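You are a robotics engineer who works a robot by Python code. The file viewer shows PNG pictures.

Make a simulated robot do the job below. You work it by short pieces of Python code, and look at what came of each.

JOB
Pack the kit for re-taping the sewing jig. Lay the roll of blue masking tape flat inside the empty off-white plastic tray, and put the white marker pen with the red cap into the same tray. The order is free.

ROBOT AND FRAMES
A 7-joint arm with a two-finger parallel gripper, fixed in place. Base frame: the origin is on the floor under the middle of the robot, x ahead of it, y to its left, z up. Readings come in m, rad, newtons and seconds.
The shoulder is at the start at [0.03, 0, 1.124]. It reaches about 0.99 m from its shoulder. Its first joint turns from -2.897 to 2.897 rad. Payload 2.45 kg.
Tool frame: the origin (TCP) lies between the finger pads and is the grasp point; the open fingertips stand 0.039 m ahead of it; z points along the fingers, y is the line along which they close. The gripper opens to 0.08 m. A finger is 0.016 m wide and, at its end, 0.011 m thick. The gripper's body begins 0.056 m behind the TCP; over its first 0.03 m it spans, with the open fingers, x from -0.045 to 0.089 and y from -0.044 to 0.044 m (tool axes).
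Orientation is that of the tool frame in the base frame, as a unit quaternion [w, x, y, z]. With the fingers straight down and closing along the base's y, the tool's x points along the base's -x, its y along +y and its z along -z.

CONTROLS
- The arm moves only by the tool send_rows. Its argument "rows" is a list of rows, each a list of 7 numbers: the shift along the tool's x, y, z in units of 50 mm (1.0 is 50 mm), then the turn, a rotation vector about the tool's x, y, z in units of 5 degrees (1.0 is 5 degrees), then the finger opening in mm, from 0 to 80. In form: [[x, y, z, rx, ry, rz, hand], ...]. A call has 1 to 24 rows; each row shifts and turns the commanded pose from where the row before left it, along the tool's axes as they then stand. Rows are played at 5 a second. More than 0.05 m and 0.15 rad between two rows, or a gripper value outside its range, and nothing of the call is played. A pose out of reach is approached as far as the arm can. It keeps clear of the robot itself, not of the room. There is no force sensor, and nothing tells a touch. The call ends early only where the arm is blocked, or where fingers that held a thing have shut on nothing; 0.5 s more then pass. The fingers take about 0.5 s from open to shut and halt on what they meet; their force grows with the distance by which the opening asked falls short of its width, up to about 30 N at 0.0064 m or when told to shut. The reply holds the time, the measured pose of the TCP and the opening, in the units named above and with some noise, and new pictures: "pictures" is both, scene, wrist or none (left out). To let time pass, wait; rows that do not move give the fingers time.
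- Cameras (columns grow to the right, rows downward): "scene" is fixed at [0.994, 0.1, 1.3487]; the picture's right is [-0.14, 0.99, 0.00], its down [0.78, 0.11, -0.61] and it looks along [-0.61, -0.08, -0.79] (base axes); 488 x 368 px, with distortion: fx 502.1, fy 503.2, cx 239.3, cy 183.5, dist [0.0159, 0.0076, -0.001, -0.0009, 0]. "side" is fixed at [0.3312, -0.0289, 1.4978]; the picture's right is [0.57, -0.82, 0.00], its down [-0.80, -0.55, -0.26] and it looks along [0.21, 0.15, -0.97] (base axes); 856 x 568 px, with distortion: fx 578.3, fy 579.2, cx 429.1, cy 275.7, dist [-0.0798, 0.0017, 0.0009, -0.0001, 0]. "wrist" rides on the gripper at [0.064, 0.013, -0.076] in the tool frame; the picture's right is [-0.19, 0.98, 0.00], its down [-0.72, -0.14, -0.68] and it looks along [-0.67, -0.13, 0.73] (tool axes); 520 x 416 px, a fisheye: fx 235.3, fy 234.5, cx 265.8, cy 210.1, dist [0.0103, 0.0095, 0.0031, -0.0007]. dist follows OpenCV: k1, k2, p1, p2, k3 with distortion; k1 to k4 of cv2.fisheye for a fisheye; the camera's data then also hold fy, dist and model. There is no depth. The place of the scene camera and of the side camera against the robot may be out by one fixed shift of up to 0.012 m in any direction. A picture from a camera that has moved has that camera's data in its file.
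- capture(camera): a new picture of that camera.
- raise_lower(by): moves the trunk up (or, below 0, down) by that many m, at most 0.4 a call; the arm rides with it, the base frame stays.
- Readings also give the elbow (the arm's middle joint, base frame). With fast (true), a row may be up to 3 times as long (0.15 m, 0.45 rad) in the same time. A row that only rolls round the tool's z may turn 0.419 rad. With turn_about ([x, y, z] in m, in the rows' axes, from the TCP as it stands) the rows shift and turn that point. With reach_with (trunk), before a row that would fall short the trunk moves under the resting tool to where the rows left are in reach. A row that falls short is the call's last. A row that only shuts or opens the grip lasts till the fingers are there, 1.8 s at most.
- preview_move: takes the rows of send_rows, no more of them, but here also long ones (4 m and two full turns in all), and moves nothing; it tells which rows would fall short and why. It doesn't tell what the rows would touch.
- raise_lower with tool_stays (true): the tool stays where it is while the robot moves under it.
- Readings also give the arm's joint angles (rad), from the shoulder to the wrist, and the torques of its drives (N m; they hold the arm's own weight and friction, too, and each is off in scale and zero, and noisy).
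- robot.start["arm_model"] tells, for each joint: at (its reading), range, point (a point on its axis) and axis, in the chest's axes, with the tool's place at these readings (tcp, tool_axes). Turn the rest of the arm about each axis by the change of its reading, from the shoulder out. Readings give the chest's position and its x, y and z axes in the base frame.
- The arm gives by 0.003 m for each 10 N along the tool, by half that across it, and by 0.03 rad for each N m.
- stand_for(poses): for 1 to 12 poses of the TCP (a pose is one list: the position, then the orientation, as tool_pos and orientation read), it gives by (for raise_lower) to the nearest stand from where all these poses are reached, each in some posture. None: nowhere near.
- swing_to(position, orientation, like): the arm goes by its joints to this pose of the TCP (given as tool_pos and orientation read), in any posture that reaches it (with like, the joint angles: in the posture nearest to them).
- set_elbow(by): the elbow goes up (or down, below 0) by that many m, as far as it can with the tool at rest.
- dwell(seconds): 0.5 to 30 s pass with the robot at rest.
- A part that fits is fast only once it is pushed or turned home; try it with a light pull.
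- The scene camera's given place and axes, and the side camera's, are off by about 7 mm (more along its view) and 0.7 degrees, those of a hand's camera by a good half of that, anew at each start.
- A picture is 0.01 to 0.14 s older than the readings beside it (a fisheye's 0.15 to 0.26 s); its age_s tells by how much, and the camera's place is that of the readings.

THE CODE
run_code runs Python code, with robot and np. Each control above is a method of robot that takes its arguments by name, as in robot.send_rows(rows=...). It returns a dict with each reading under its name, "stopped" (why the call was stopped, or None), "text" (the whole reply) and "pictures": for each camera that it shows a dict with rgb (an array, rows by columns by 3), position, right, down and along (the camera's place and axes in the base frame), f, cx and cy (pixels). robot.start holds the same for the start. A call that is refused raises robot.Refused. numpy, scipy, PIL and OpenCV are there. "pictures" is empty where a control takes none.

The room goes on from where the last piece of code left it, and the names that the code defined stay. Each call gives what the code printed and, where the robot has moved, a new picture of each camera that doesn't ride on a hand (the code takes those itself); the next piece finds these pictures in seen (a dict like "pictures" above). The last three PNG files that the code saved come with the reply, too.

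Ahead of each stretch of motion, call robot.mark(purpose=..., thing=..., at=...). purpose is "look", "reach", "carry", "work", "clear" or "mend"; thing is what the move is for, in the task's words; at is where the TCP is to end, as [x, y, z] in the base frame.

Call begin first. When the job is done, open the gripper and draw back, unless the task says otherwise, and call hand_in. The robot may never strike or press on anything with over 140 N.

Request:
begin()

```text
The code runs in /workdir/runs/start0.
t: 0.0
tool_pos: [0.4544, -0.2365, 0.8745]
orientation: [0.0, 0.0, 1.0, 0.001]
finger_gap: 0.0796
joint angles: [0.452, 0.717, -0.073, 2.002, 0.115, 0.426, -0.613]
joint torques: [0.95, -24.51, 3.02, -5.66, -0.11, -0.15, -0.16]
elbow: [0.2947, -0.1347, 1.4024]
trunk travel left (down, up): [-0.153, 0.387]
chest position: [0.001, 0.0005, 1.1239]
chest axes: [[1.0, 0.0002, -0.0003], [-0.0002, 1.0, 0.0], [0.0003, 0.0, 1.0]]
at 0 s; pictures: scene, side
```

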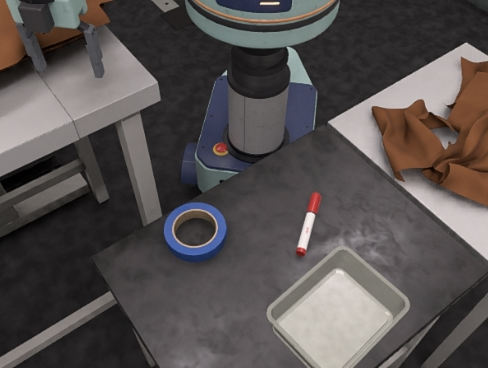

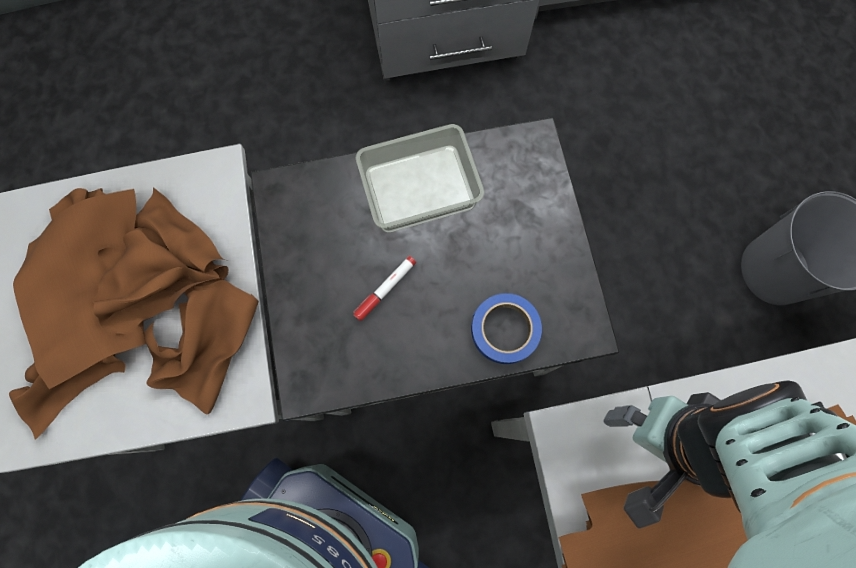

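```python
import cv2
from PIL import Image
s=robot.start
print(s.keys())
for k,v in s.items():
    if k not in('pictures',): print(k,v)
for c,p in s['pictures'].items():
    print(c,{k:v for k,v in p.items() if k!='rgb'})
def save(p,name,box=None,scale=1):
    im=Image.fromarray(p['rgb'] if isinstance(p,dict) else p)
    if box: im=im.crop(box)
    im=im.resize((int(im.width*scale),int(im.height*scale)),Image.BICUBIC)
    im.save(name)
w=robot.capture(camera='wrist')
print({k:v for k,v in w['pictures']['wrist'].items() if k!='rgb'})
save(s['pictures']['scene'],'scene.png',(80,110,488,368),3)
save(s['pictures']['side'],'side.png',(330,100,630,400),4)
save(w['pictures']['wrist'],'wrist.png',None,2)
```

```text
dict_keys(['stopped', 'text', 't', 'tool_pos', 'orientation', 'finger_gap', 'joint angles', 'joint torques', 'elbow', 'trunk travel left (down, up)', 'chest position', 'chest axes', 'pictures', 'arm_model'])
stopped None
text t: 0.0
tool_pos: [0.4544, -0.2365, 0.8745]
orientation: [0.0, 0.0, 1.0, 0.001]
finger_gap: 0.0796
joint angles: [0.452, 0.717, -0.073, 2.002, 0.115, 0.426, -0.613]
joint torques: [0.95, -24.51, 3.02, -5.66, -0.11, -0.15, -0.16]
elbow: [0.2947, -0.1347, 1.4024]
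trunk travel left (down, up): [-0.153, 0.387]
chest position: [0.001, 0.0005, 1.1239]
chest axes: [[1.0, 0.0002, -0.0003], [-0.0002, 1.0, 0.0], [0.0003, 0.0, 1.0]]
t 0.0
tool_pos [0.4544, -0.2365, 0.8745]
orientation [0.0, 0.0, 1.0, 0.001]
finger_gap 0.0796
joint angles [0.452, 0.717, -0.073, 2.002, 0.115, 0.426, -0.613]
joint torques [0.95, -24.51, 3.02, -5.66, -0.11, -0.15, -0.16]
elbow [0.2947, -0.1347, 1.4024]
trunk travel left (down, up) [-0.153, 0.387]
chest position [0.001, 0.0005, 1.1239]
chest axes [[1.0, 0.0002, -0.0003], [-0.0002, 1.0, 0.0], [0.0003, 0.0, 1.0]]
arm_model {'at': [0.45117, 0.71681, -0.07261, 2.00277, 0.11589, 0.42603, -0.61191], 'range': [[-2.86234, 2.86234], [-1.46608, 2.05949], [-2.56563, 2.56563], [0.03491, 2.56563], [-2.86234, 2.86234], [-2.00713, 2.00713], [-3.00197, 3.00197]], 'point': [[0.0297, 0.0, -0.1728], [0.0297, 0.0, 0.0003], [0.1016, -0.0348, 0.0921], [0.2949, -0.1317, 0.2803], [0.3673, -0.1769, 0.1874], [0.4535, -0.2373, -0.0444], [0.4535, -0.2373, -0.1144]], 'axis': [[0.0003, 0.0, -1.0], [0.436, 0.8999, 0.0001], [0.591, -0.2864, 0.7541], [0.4842, 0.8737, -0.0476], [0.3385, -0.2372, -0.9106], [0.5742, 0.8187, 0.0002], [0.0002, 0.0001, -1.0]], 'slides': [False, False, False, False, False, False, False], 'tcp': [0.4536, -0.2373, -0.2481], 'tool_axes': [[-1.0, -0.0003, -0.0002], [-0.0003, 1.0, 0.0001], [0.0002, 0.0001, -1.0]]}
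scene {'position': array([0.994 , 0.1   , 1.3487]), 'right': array([-0.1368,  0.9906,  0.    ]), 'down': array([ 0.7829,  0.1081, -0.6127]), 'along': array([-0.6069, -0.0838, -0.7903]), 'f': 502.1, 'cx': 239.3, 'cy': 183.5, 'fy': 503.2, 'dist': array([ 0.0159,  0.0076, -0.001 , -0.0009,  0.    ]), 'model': 'radial', 'age_s': 0.085}
wrist {'position': array([ 0.3891, -0.2232,  0.9525]), 'right': array([0.1931, 0.9811, 0.0017]), 'down': array([ 0.7184, -0.1426,  0.6809]), 'along': array([ 0.6683, -0.1303, -0.7323]), 'f': 235.3, 'cx': 265.8, 'cy': 210.1, 'fy': 234.5, 'dist': array([ 0.0103,  0.0095,  0.0031, -0.0007]), 'model': 'fisheye', 'age_s': 0.194}
side {'position': array([ 0.3312, -0.0289,  1.4978]), 'right': array([ 0.5668, -0.8239,  0.    ]), 'down': array([-0.7962, -0.5478, -0.2568]), 'along': array([ 0.2115,  0.1455, -0.9665]), 'f': 578.3, 'cx': 429.1, 'cy': 275.7, 'fy': 579.2, 'dist': array([-0.0798,  0.0017,  0.0009, -0.0001,  0.    ]), 'model': 'radial', 'age_s': 0.075}
{'position': array([ 0.389 , -0.2231,  0.9525]), 'right': array([0.193 , 0.9812, 0.002 ]), 'down': array([ 0.7185, -0.1427,  0.6807]), 'along': array([ 0.6682, -0.1299, -0.7325]), 'f': 235.3, 'cx': 265.8, 'cy': 210.1, 'fy': 234.5, 'dist': array([ 0.0103,  0.0095,  0.0031, -0.0007]), 'model': 'fisheye', 'age_s': 0.224}
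at 0 s; pictures: scene.png, side.png, wrist.png
```

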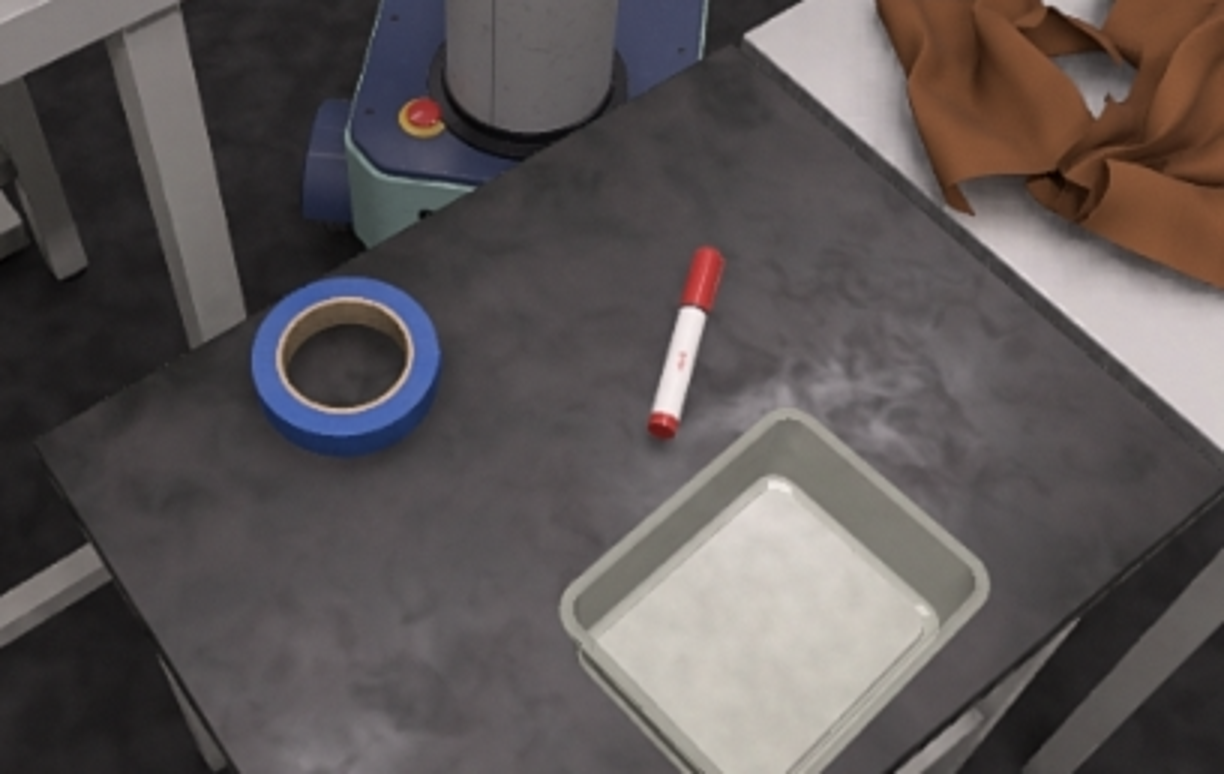

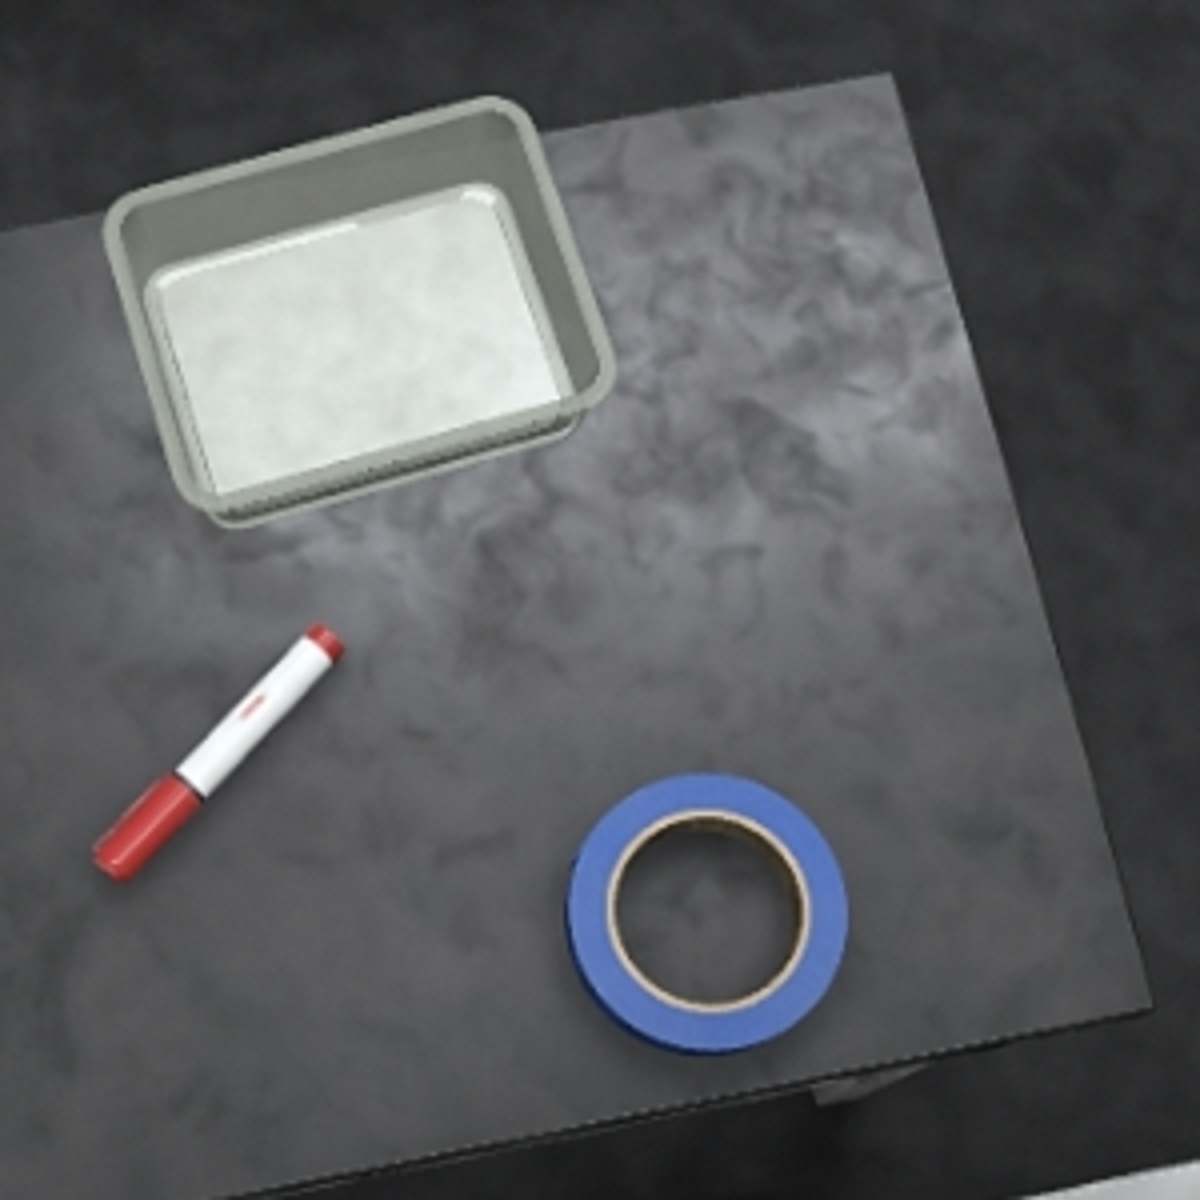

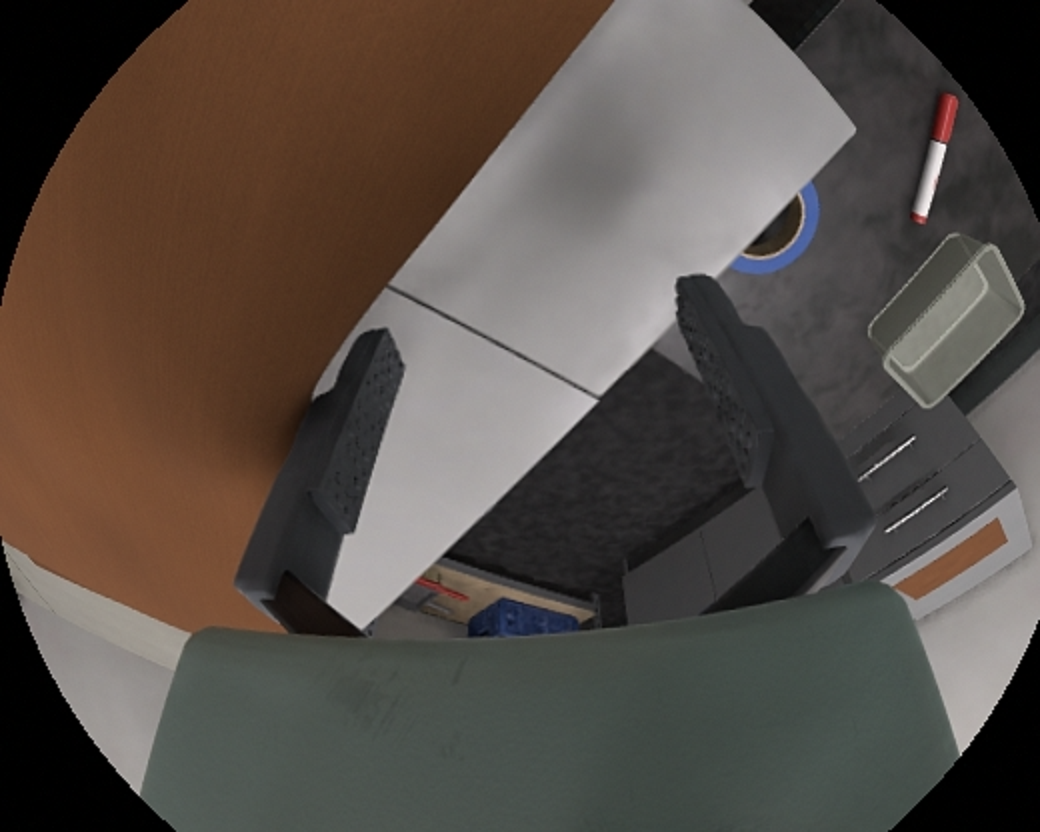

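```python
from scipy.spatial.transform import Rotation as Rot
from scipy.optimize import least_squares
def Kof(p): return np.array([[p['f'],0,p['cx']],[0,p['fy'],p['cy']],[0,0,1.]])
def Rof(p): 
    R=np.array([p['right'],p['down'],p['along']]).T
    u,_,vt=np.linalg.svd(R); return u@vt
def ray(p,uv):
    pt=np.array(uv,float).reshape(-1,1,2)
    if p['model']=='fisheye': n=cv2.fisheye.undistortPoints(pt,Kof(p),np.array(p['dist'],float))
    else: n=cv2.undistortPoints(pt,Kof(p),np.array(p['dist'],float))
    n=n.reshape(-1,2); d=np.c_[n,np.ones(len(n))]@Rof(p).T
    d/=np.linalg.norm(d,axis=1)[:,None]
    return d[0] if np.ndim(uv)==1 else d
def proj(p,X):
    X=np.array(X,float); c=(X.reshape(-1,3)-p['position'])@Rof(p)
    if p['model']=='fisheye':
        r=np.hypot(c[:,0],c[:,1]); th=np.arctan2(r,c[:,2]); k=p['dist']
        td=th*(1+k[0]*th**2+k[1]*th**4+k[2]*th**6+k[3]*th**8)
        uv=np.c_[p['f']*td*c[:,0]/r+p['cx'],p['fy']*td*c[:,1]/r+p['cy']]
    else:
        uv,_=cv2.projectPoints(c,np.zeros(3),np.zeros(3),Kof(p),np.array(p['dist'],float)); uv=uv.reshape(-1,2)
    return uv[0] if X.ndim==1 else uv
def onz(p,uv,z):
    d=ray(p,uv); o=p['position']
    t=(z-o[2])/d[...,2]
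    return o+d*np.asarray(t)[...,None]
def tri(obs):
    A=np.zeros((3,3));b=np.zeros(3)
    for p,uv in obs:
        d=ray(p,uv);M=np.eye(3)-np.outer(d,d);A+=M;b+=M@p['position']
    X=np.linalg.solve(A,b)
    return X,[np.round(proj(p,X)-uv,1) for p,uv in obs]
SC=s['pictures']['scene'];SD=s['pictures']['side'];W0=w['pictures']['wrist']
sc=lambda x,y:(80+(x+.5)/3-.5,110+(y+.5)/3-.5)
sd=lambda x,y:(330+(x+.5)/4-.5,100+(y+.5)/4-.5)
wr=lambda x,y:((x+.5)/2-.5,(y+.5)/2-.5)
np.set_printoptions(precision=4,suppress=True)
print('tape top c',tri([(SC,sc(345,354)),(SD,sd(709,911))]))
print('table corner',tri([(SC,sc(37,440)),(SD,sd(1152,1006))]))
print('cap end',tri([(SC,sc(709,252)),(SD,sd(108,868))]), tri([(SC,sc(709,252)),(SD,sd(108,868)),(W0,wr(949,95))]))
print('cap/white',tri([(SC,sc(694,309)),(SD,sd(189,785))]), tri([(SC,sc(694,309)),(SD,sd(189,785)),(W0,wr(939,142))]))
print('pen end',tri([(SC,sc(662,430)),(SD,sd(331,637))]),tri([(SC,sc(662,430)),(SD,sd(331,637)),(W0,wr(918,221))]))
print('white table corner',tri([(SC,(158,82)),(SD,(525,413))]),tri([(SC,(158,82)),(SD,(525,413)),(W0,wr(856,129))]))
print('rim a',tri([(SC,sc(787,411)),(SD,sd(193,503))]))
print('rim b',tri([(SC,sc(564,606)),(SD,sd(606,393))]))
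print('rim c',tri([(SC,sc(985,582)),(SD,sd(114,206))]))
print('floor c',tri([(SC,sc(930,617)),(SD,sd(160,281))]))
print('white2 corner',tri([(SC,sc(743,37)),(SD,(275,421))]))
```

```text
tape top c (array([ 0.5279, -0.0429,  0.601 ]), [array([ 0.5, -0. ]), array([0.5, 0.2])])
table corner (array([ 0.5995, -0.2103,  0.5847]), [array([0.6, 0. ]), array([0.6, 0.2])])
cap end (array([0.4094, 0.1666, 0.5819]), [array([ 0., -0.]), array([0., 0.])]) (array([0.4102, 0.1652, 0.572 ]), [array([-1.4,  3.3]), array([1.7, 1.2]), array([ 3.9, -1.9])])
cap/white (array([0.4555, 0.1593, 0.5834]), [array([ 0., -0.]), array([0., 0.])]) (array([0.4568, 0.1576, 0.5737]), [array([-1.5,  3.4]), array([1.9, 1.3]), array([ 4. , -1.9])])
pen end (array([0.5404, 0.1469, 0.5794]), [array([ 0.9, -0.1]), array([0.9, 0.4])]) (array([0.5418, 0.1452, 0.5721]), [array([-0.5,  2.6]), array([2.3, 1.6]), array([ 3.1, -1.2])])
white table corner (array([ 0.4077, -0.1097,  0.8219]), [array([0.1, 0. ]), array([0.1, 0. ])]) (array([ 0.4087, -0.1145,  0.8134]), [array([-2.4,  4.3]), array([2.9, 1.9]), array([12.7, -6.1])])
rim a (array([0.5448, 0.214 , 0.6243]), [array([ 2.1, -0.3]), array([1.9, 1. ])])
rim b (array([0.677 , 0.1031, 0.628 ]), [array([ 2.2, -0.2]), array([1.9, 0.9])])
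rim c (array([0.6322, 0.3169, 0.6243]), [array([ 3. , -0.4]), array([2.3, 1.5])])
floor c (array([0.6319, 0.3   , 0.5737]), [array([ 2.3, -0.3]), array([1.8, 1.1])])
white2 corner (array([0.2019, 0.1805, 0.5674]), [array([-1.5,  0.2]), array([-1.8, -0.9])])
at 0 s; pictures: none, as the robot has not moved
```

```python
def avg(cam,n=6):
    ps=[robot.capture(camera=cam)['pictures'][cam] for _ in range(n)]
    p=dict(ps[0]); p['rgb']=np.mean([q['rgb'].astype(float) for q in ps],0).round().astype(np.uint8)
    for k in('position','right','down','along'): p[k]=np.mean([q[k] for q in ps],0)
    return p
SC=avg('scene');SD=avg('side');W0=avg('wrist')
save(SC,'a.png',(255,235,420,368),7)
save(SD,'b.png',(345,115,495,245),8)
save(W0,'c.png',(340,30,520,215),6)
```

```text
at 0 s; pictures: a.png, b.png, c.png
```

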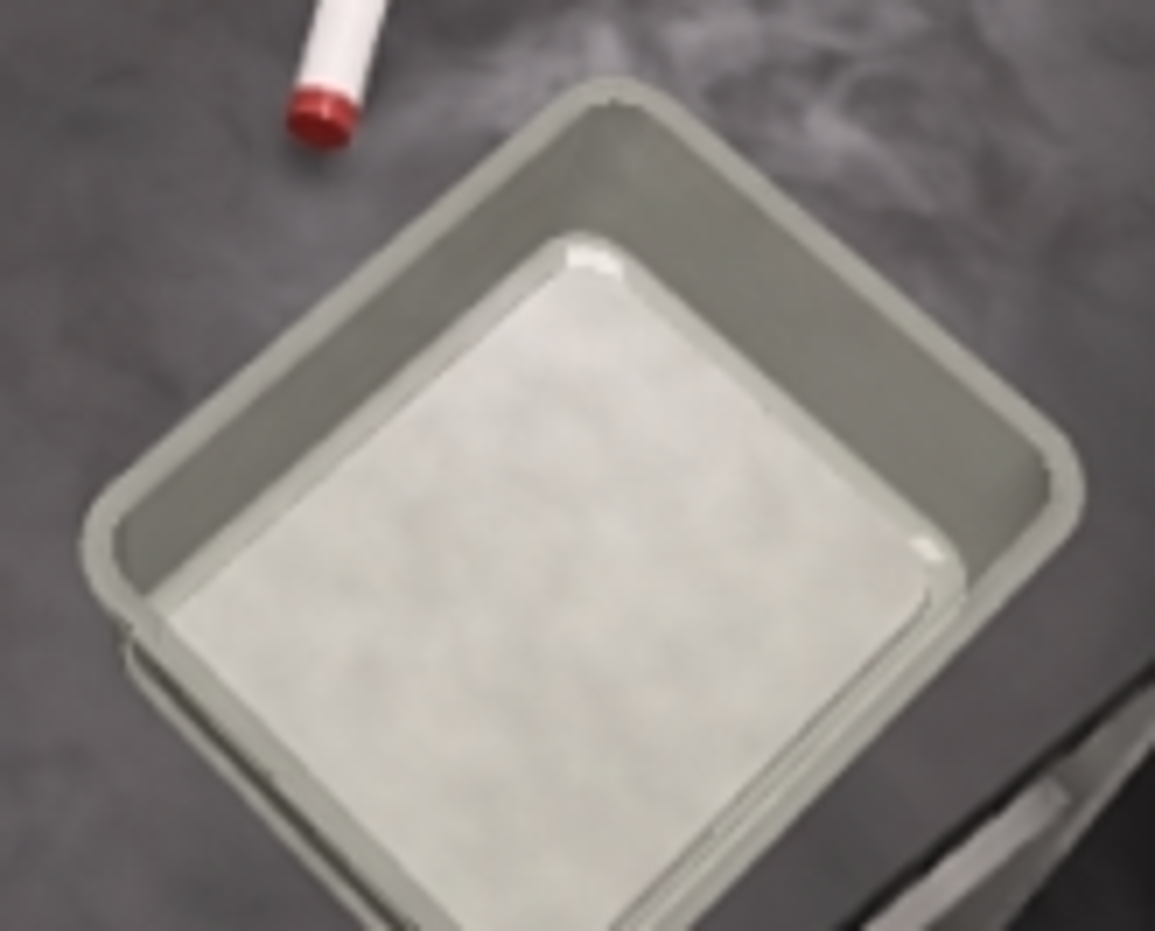

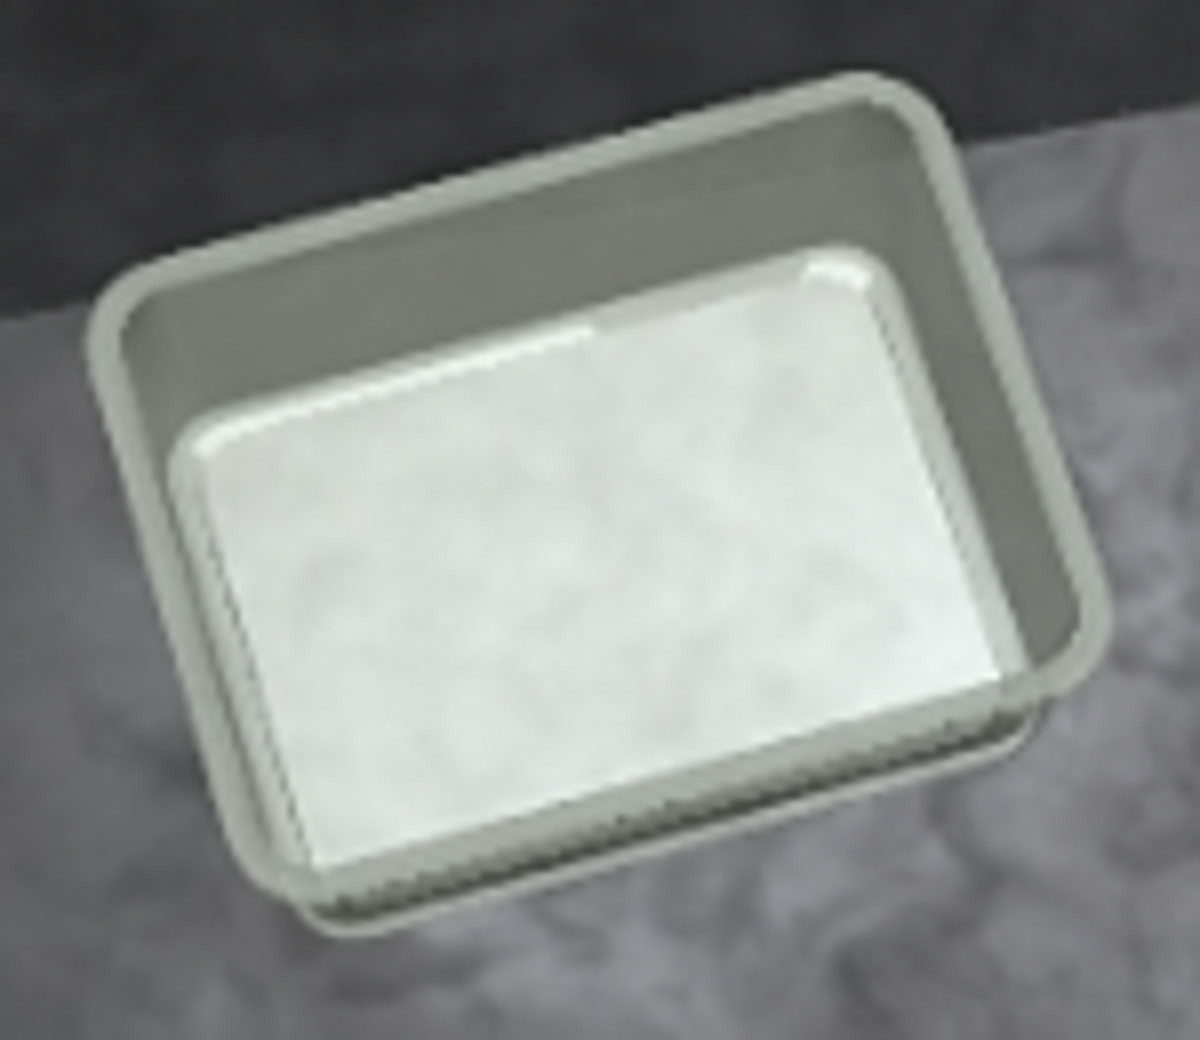

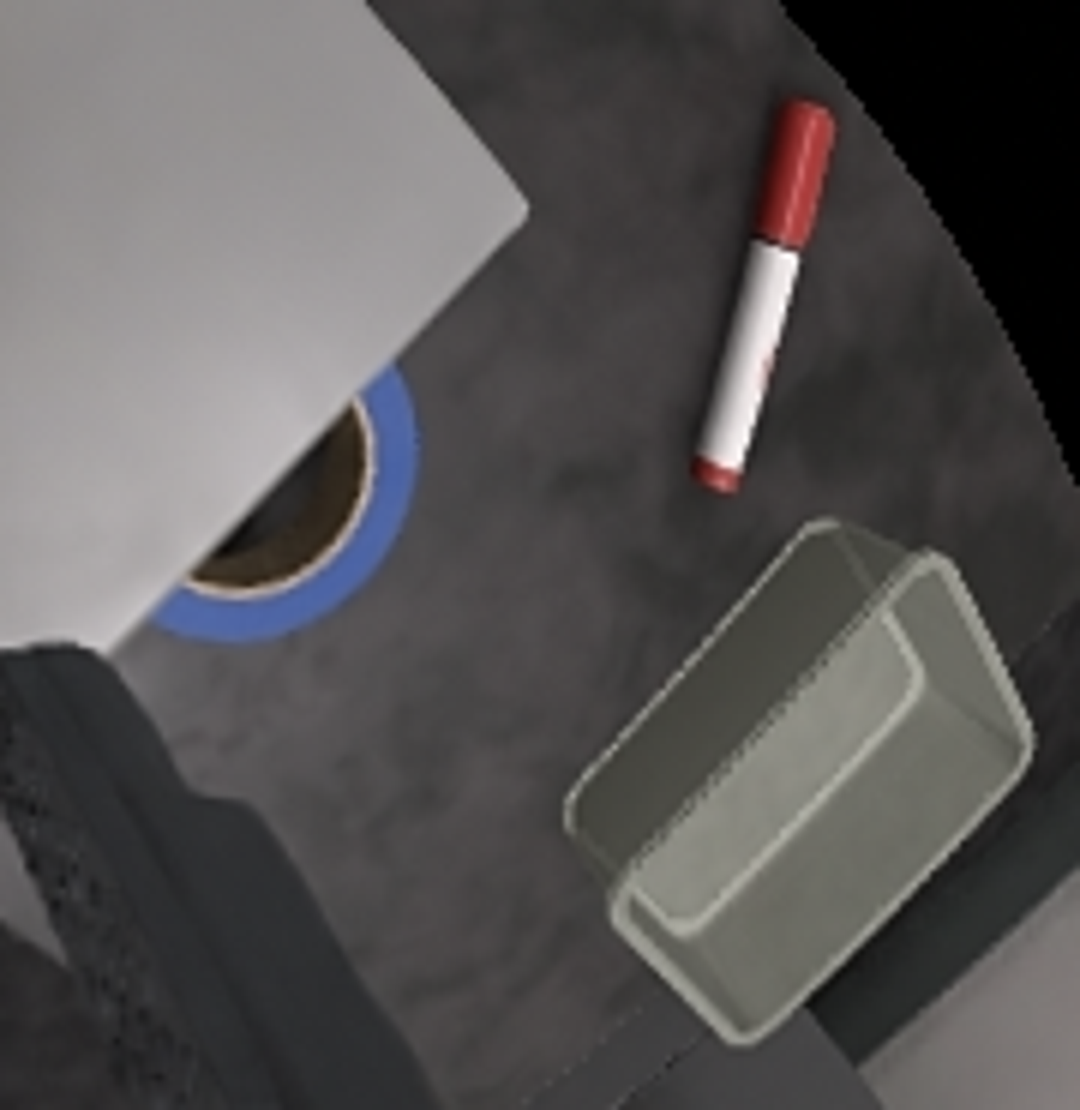

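```python
def crop2(x0,y0,k): return lambda pts:(np.array(pts,float)+.5)/k-.5+[x0,y0]
A=crop2(255,235,7);B=crop2(345,115,8);C=crop2(340,30,6)
def ortho(p,z,c,half,res=0.0004,yaw=0):
    n=int(2*half/res); g=(np.arange(n)-n/2)*res
    U,V=np.meshgrid(g,-g)
    ca,sa=np.cos(yaw),np.sin(yaw)
    X=np.stack([c[0]+ca*U-sa*V,c[1]+sa*U+ca*V,np.full_like(U,z)],-1).reshape(-1,3)
    uv=proj(p,X).reshape(n,n,2).astype(np.float32)
    return cv2.remap(p['rgb'],uv[...,0],uv[...,1],cv2.INTER_CUBIC)
print(onz(SD,B([(200,238),(800,82),(975,210),(1090,540),(95,400),(220,810)]),0.627))
save(ortho(SD,0.627,(0.654,0.21),0.12,0.00025,np.radians(-40)),'a.png')
save(SC,'b.png',(155,190,240,270),12)
save(SD,'c.png',(462,283,552,373),11)
```

```text
[[0.652  0.3123 0.627 ]
 [0.753  0.2296 0.627 ]
 [0.7489 0.1828 0.627 ]
 [0.6998 0.1222 0.627 ]
 [0.6099 0.3083 0.627 ]
 [0.5517 0.2339 0.627 ]]
at 0 s; pictures: a.png, b.png, c.png
```

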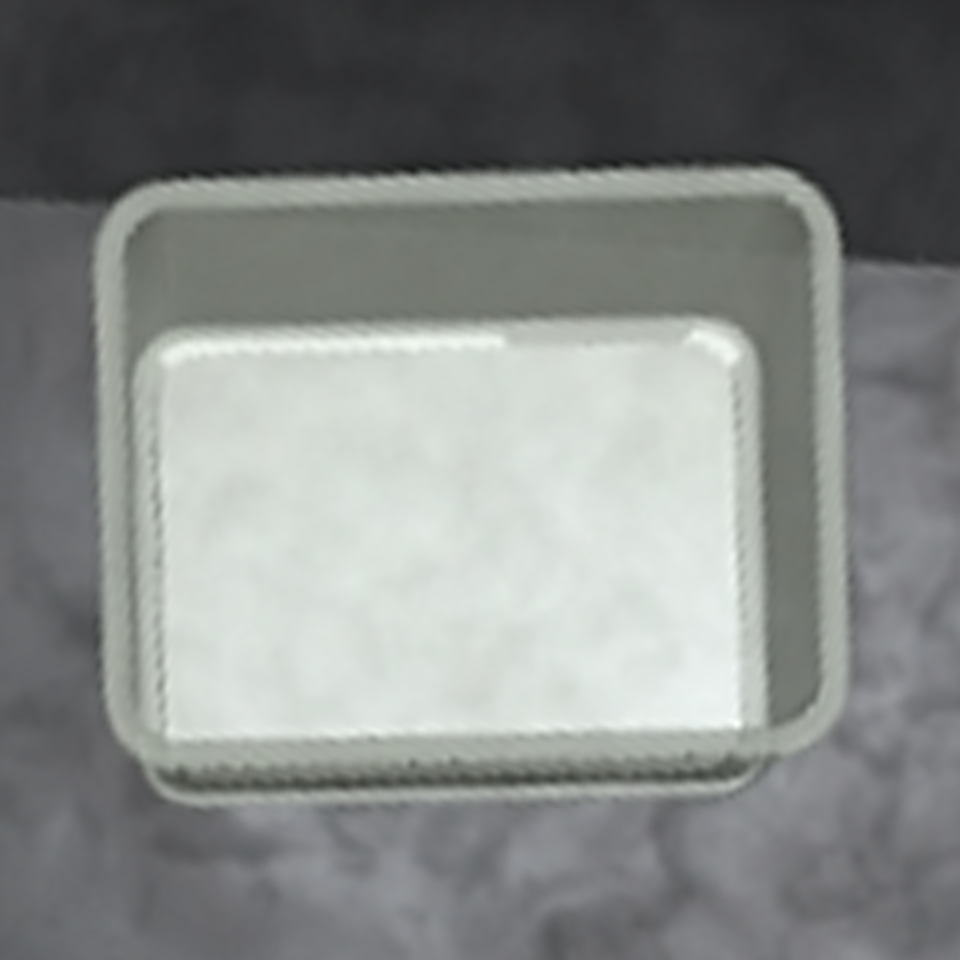

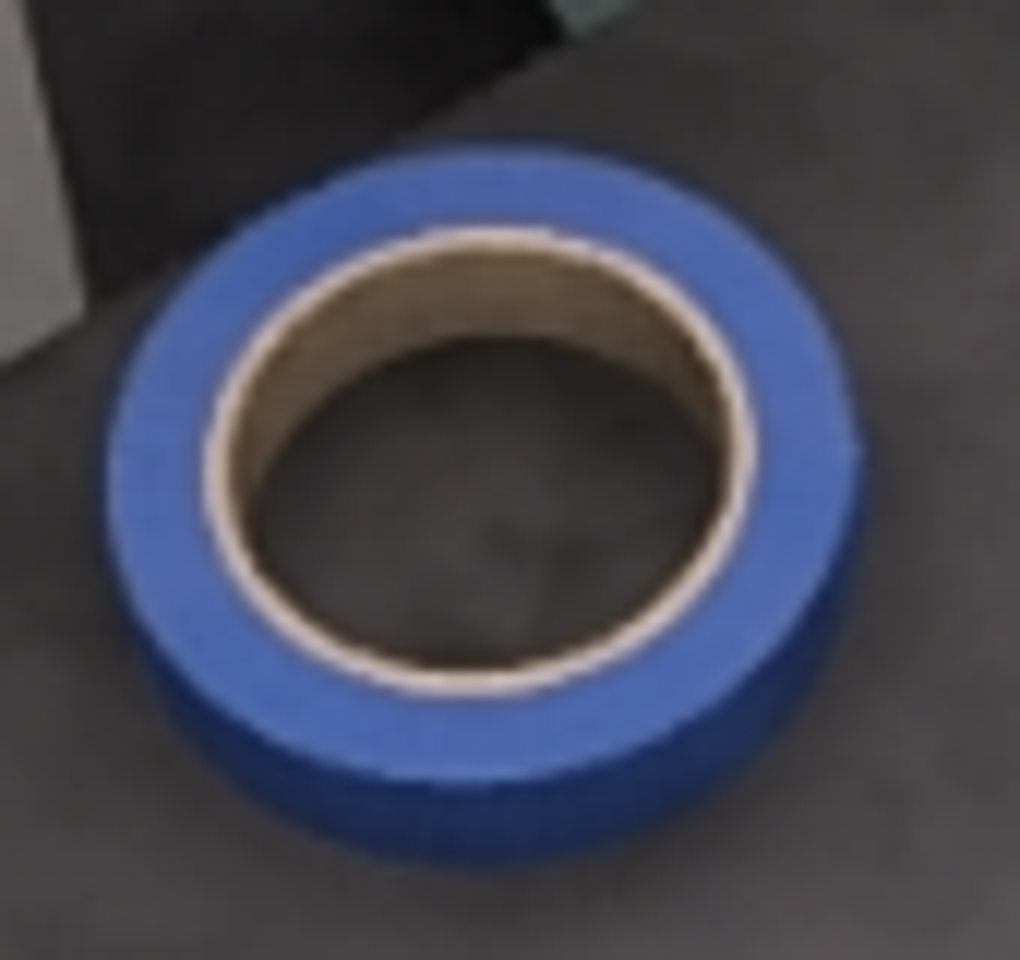

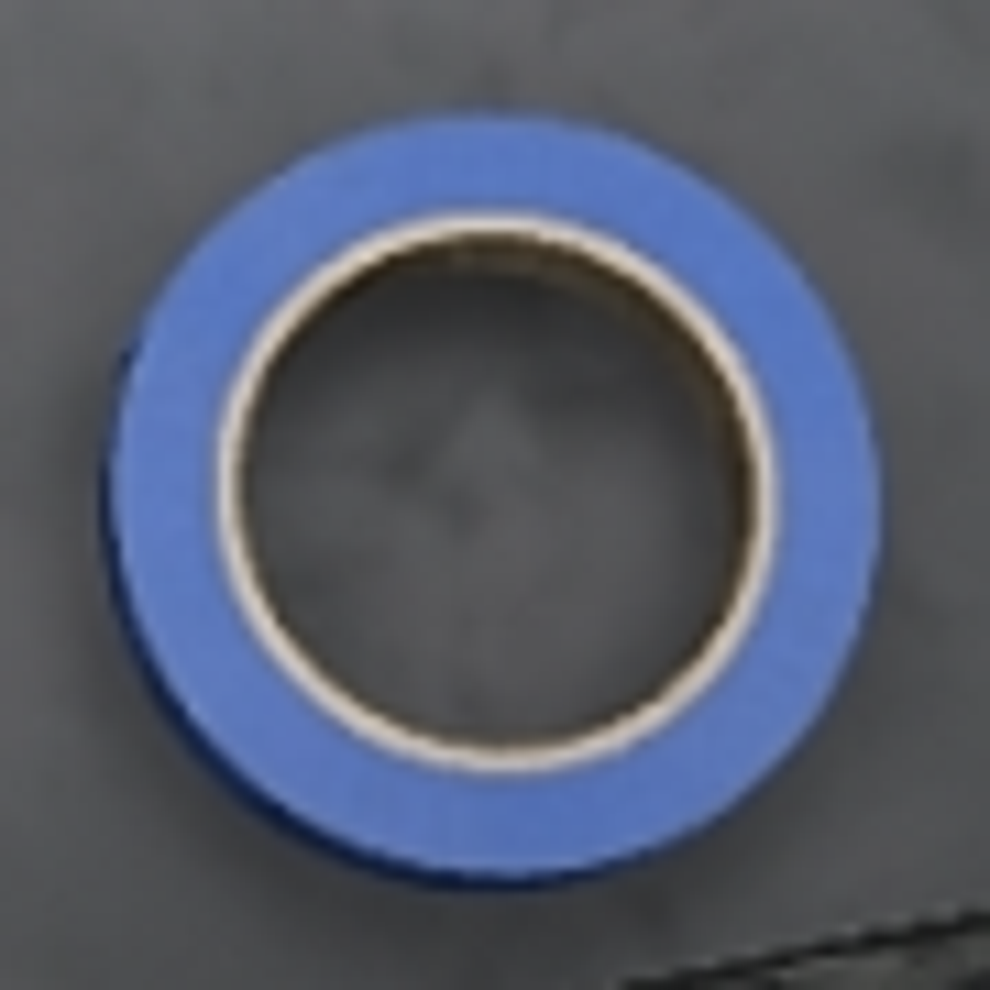

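```python
save(ortho(SD,0.58,(0.475,0.156),0.09,0.0002,np.radians(-8.7)),'a.png')
print('bench edge',onz(SD,[(525,413),(650,385),(850,341),(555,560)],0.82))
def Rq(q): return Rot.from_quat([q[1],q[2],q[3],q[0]]).as_matrix()
def overlay(p,curves,name,box=None,scale=2,pts=[]):
    box=box or (0,0,p['rgb'].shape[1],p['rgb'].shape[0])
    im=np.array(Image.fromarray(p['rgb']).crop(box).resize((int((box[2]-box[0])*scale),int((box[3]-box[1])*scale)),Image.BICUBIC))
    for c in curves:
        uv=(proj(p,np.array(c))-box[:2]+.5)*scale-.5
        cv2.polylines(im,[np.round(uv*16).astype(np.int32)],False,(255,255,0),1,cv2.LINE_AA,4)
    for X in pts:
        uv=(proj(p,np.array(X))-box[:2]+.5)*scale-.5
        cv2.circle(im,tuple(int(round(a)) for a in uv),3,(0,255,0),-1)
    Image.fromarray(im).save(name)
R0=Rq(w['orientation']) if 'orientation' in w else Rq(s['orientation']);P0=np.array(s['tool_pos'])
print(w.keys())
overlay(W0,[],'b.png',(100,120,460,330),3.5,[P0+R0@[a,b,z] for a in(-.008,.008) for b in(-.04,.04) for z in (0.039,0)])
overlay(SC,[],'c.png',(0,0,170,120),7,[P0+R0@[a,b,z] for a in(-.008,.008) for b in(-.04,.04) for z in (0.039,0)])
print(R0.T@(W0['position']-P0))
```

```text
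bench edge [[ 0.4079 -0.1098  0.82  ]
 [ 0.5173 -0.2149  0.82  ]
 [ 0.7057 -0.4017  0.82  ]
 [ 0.2928 -0.2227  0.82  ]]
dict_keys(['stopped', 'text', 'taken', 'pictures'])
[ 0.0654  0.0136 -0.078 ]
at 0 s; pictures: a.png, b.png, c.png
```

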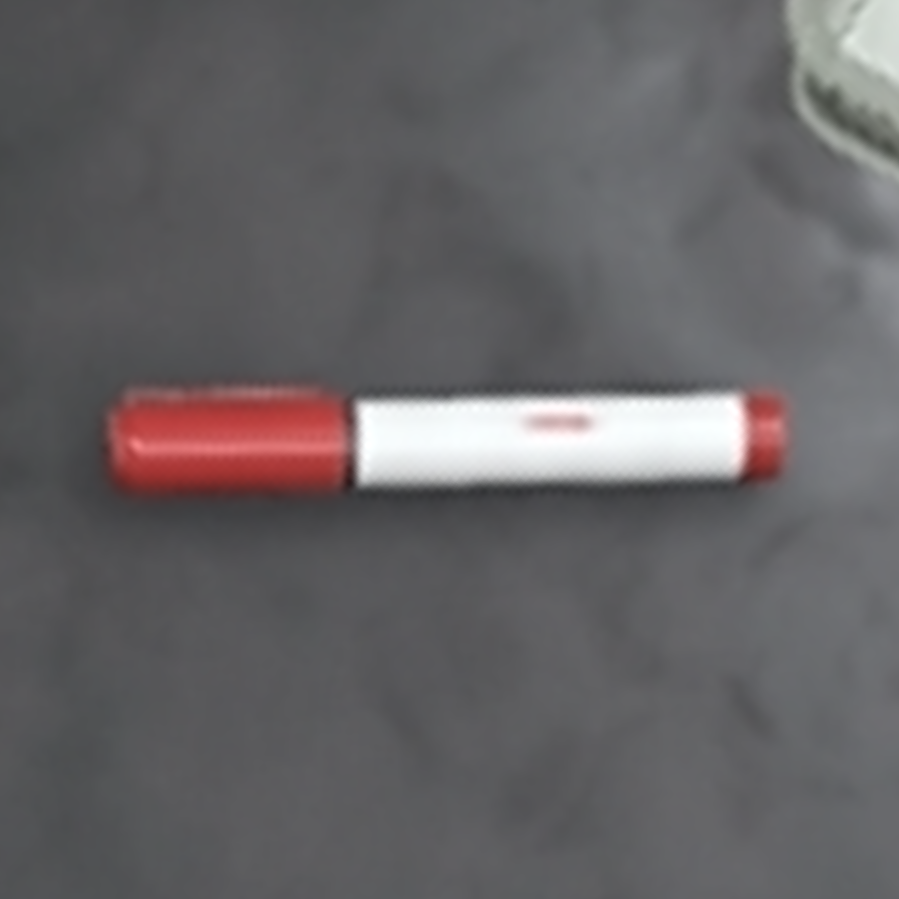

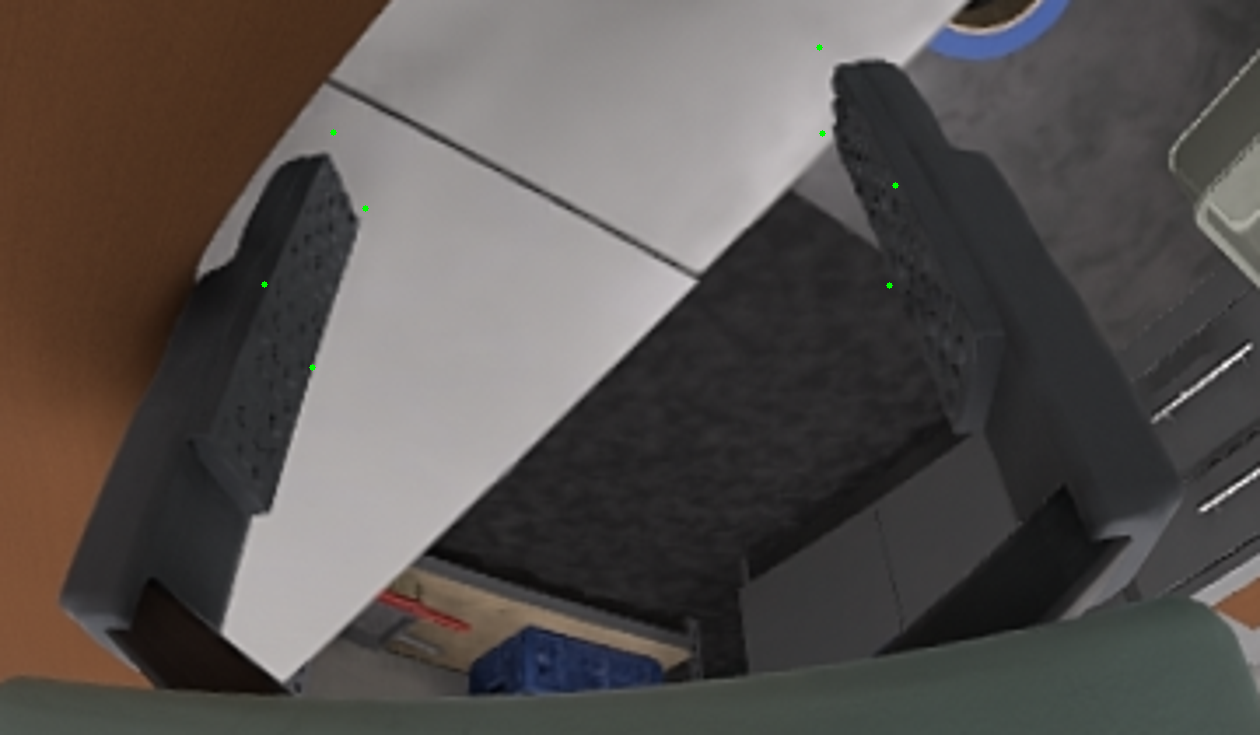

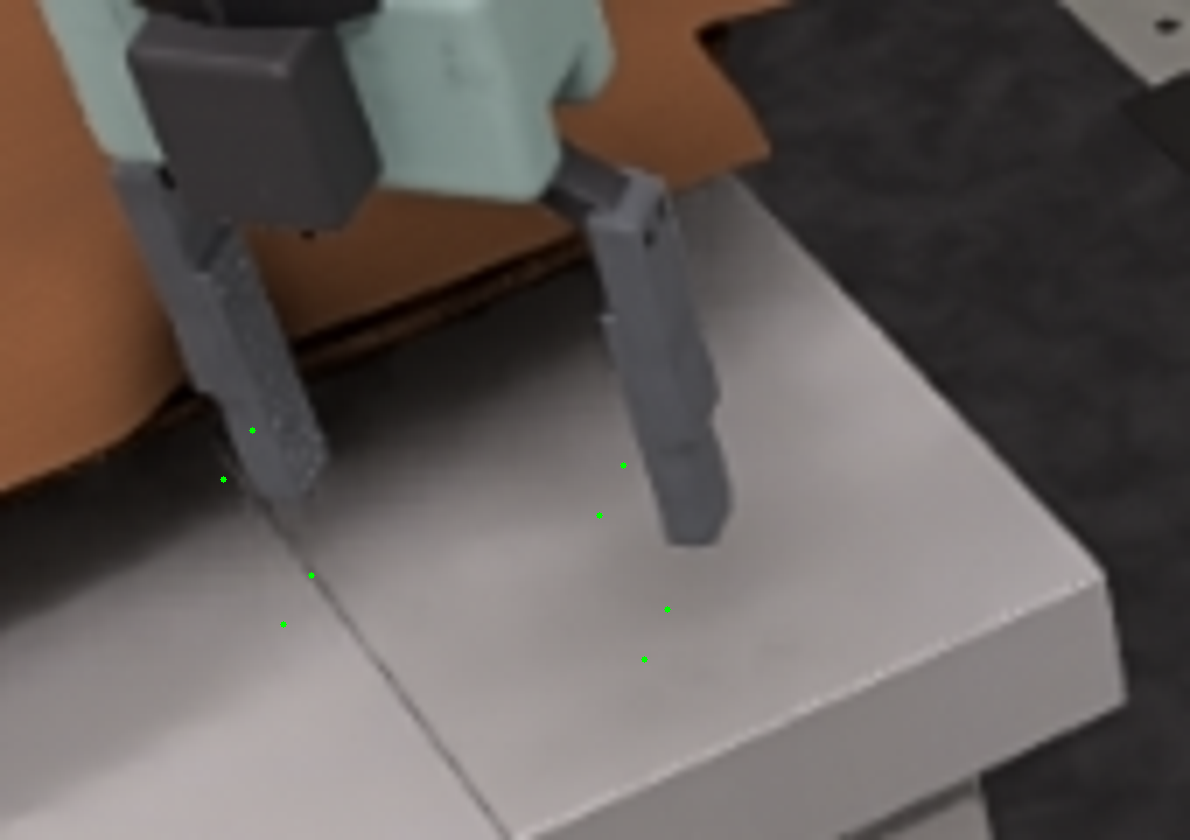

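```python
from scipy.interpolate import BSpline
RD=np.diag([-1.,1,-1])
def Ryaw(deg): return Rot.from_euler('z',deg,degrees=True).as_matrix()@RD
def quat(R): q=Rot.from_matrix(R).as_quat(); return [q[3],q[0],q[1],q[2]]
cmd={'p':np.array([0.4540,-0.2368,0.8755]),'R':RD.copy(),'g':80.}
def plan(ctrl,R1=None,g1=None,step=0.035,rstep=6,rwin=(0,1),gwin=(0,1),n=None,st=None):
    st=st or cmd
    P=np.array([st['p']]+[np.array(c,float) for c in ctrl]); k=min(3,len(P)-1)
    kn=np.r_[np.zeros(k),np.linspace(0,1,len(P)-k+1),np.ones(k)]
    X=BSpline(kn,P,k)(np.linspace(0,1,500)); L=np.r_[0,np.cumsum(np.linalg.norm(np.diff(X,axis=0),axis=1))]
    R1=st['R'] if R1 is None else R1; g1=st['g'] if g1 is None else g1
    rv=Rot.from_matrix(st['R'].T@R1).as_rotvec()
    if n is None: n=int(np.ceil(max(2,1.35*L[-1]/step,1.35*np.degrees(np.linalg.norm(rv))/rstep/(rwin[1]-rwin[0]))))
    t=(np.arange(n)+.5)/n; v=np.minimum(1,np.minimum(t/.22,(1-t)/.3)); f=np.cumsum(v)/v.sum()
    out=[]
    for a in f:
        p=np.array([np.interp(a*L[-1],L,X[:,i]) for i in range(3)])
        ar=np.clip((a-rwin[0])/(rwin[1]-rwin[0]),0,1); ag=np.clip((a-gwin[0])/(gwin[1]-gwin[0]),0,1)
        out.append({'p':p,'R':st['R']@Rot.from_rotvec(rv*ar).as_matrix(),'g':st['g']+(g1-st['g'])*ag})
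    return out
def torows(path):
    rows=[];c=cmd
    for q in path:
        rows.append([float(a) for a in [*(c['R'].T@(q['p']-c['p'])/0.05),*(np.degrees(Rot.from_matrix(c['R'].T@q['R']).as_rotvec())/5),q['g']]]);c=q
    return rows
def go(path):
    global last
    last=robot.send_rows(rows=torows(path)); cmd.update(path[-1])
    print(last['text']); print('stopped',last['stopped'],'cmd',cmd['p'],'err mm',1000*(np.array(last['tool_pos'])-cmd['p']),'rot err deg',np.degrees(Rot.from_matrix(Rq(last['orientation'])@cmd['R'].T).as_rotvec()))
    return last
path=plan([(0.465,-0.20,0.915),(0.51,-0.07,0.915),(0.533,0.003,0.87),(0.533,0.003,0.74)],g1=44,gwin=(0.35,0.85))
for q in path: print(q['p'],round(q['g']))
print(robot.preview_move(rows=torows(path+[{'p':np.array(p),'R':Ryaw(y),'g':44} for p,y in [((0.533,0.003,0.59),0),((0.533,0.003,0.70),0),((0.64,0.22,0.70),51.5),((0.64,0.22,0.595),51.5),((0.64,0.22,0.70),51.5),((0.48,0.157,0.70),-8),((0.48,0.157,0.59),-8),((0.62,0.245,0.70),30),((0.62,0.245,0.6),30)]]))['text'])
```

```text
[ 0.4551 -0.2333  0.8791] 80
[ 0.4587 -0.2217  0.8886] 80
[ 0.4657 -0.1998  0.9002] 80
[ 0.4761 -0.1686  0.9083] 80
[ 0.4869 -0.1365  0.9102] 80
[ 0.4977 -0.1044  0.9075] 77
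[ 0.5083 -0.0728  0.9009] 71
[ 0.5181 -0.0431  0.888 ] 64
[ 0.5256 -0.0203  0.8644] 58
[ 0.5298 -0.0071  0.8335] 51
[ 0.5319 -0.0004  0.8003] 45
[0.5327 0.002  0.774 ] 44
[0.5329 0.0028 0.7551] 44
[0.533  0.003  0.7438] 44
[0.533 0.003 0.74 ] 44
every row is in reach
at 0 s; pictures: scene, side
```

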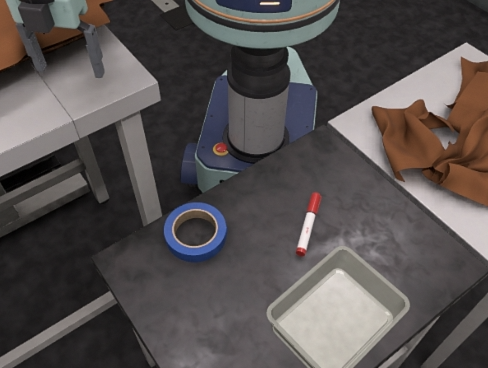

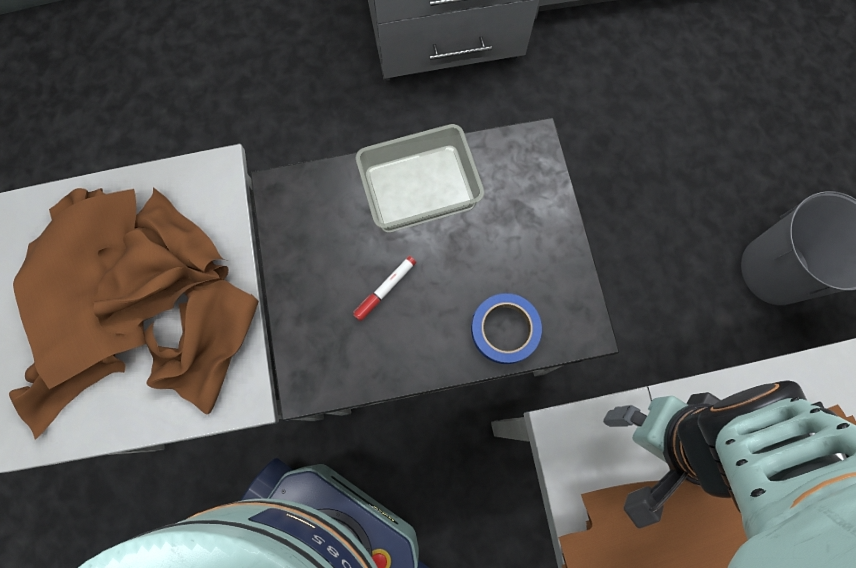

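```python
robot.mark(purpose='reach',thing='roll of blue masking tape',at=[0.533,0.003,0.61])
go(plan([(0.465,-0.20,0.915),(0.51,-0.07,0.915),(0.535,0.003,0.87),(0.535,0.003,0.70)],g1=44,gwin=(0.3,0.75)))
W1=avg('wrist');SC1=avg('scene');SD1=avg('side');S1=last
save(W1,'a.png',None,2.5)
```

```text
t: 4.2
tool_pos: [0.5354, 0.0016, 0.7004]
orientation: [0.0, 0.001, 1.0, 0.002]
finger_gap: 0.0428
joint angles: [-0.035, 1.133, -0.04, 1.787, 0.182, 0.227, -0.157]
joint torques: [0.72, -28.63, 1.85, -4.84, -0.06, -0.14, -0.2]
elbow: [0.4163, 0.011, 1.2612]
joints allow a turn about the tool's z of: [4.014, -4.014]
trunk travel left (down, up): [-0.153, 0.387]
chest position: [0.001, 0.0005, 1.1239]
chest axes: [[1.0, 0.0002, -0.0003], [-0.0002, 1.0, 0.0], [0.0003, 0.0, 1.0]]
stopped None cmd [0.535 0.003 0.7  ] err mm [ 0.4 -1.4  0.4] rot err deg [ 0.2292  0.     -0.1146]
at 4 s; pictures: scene, side, a.png
```

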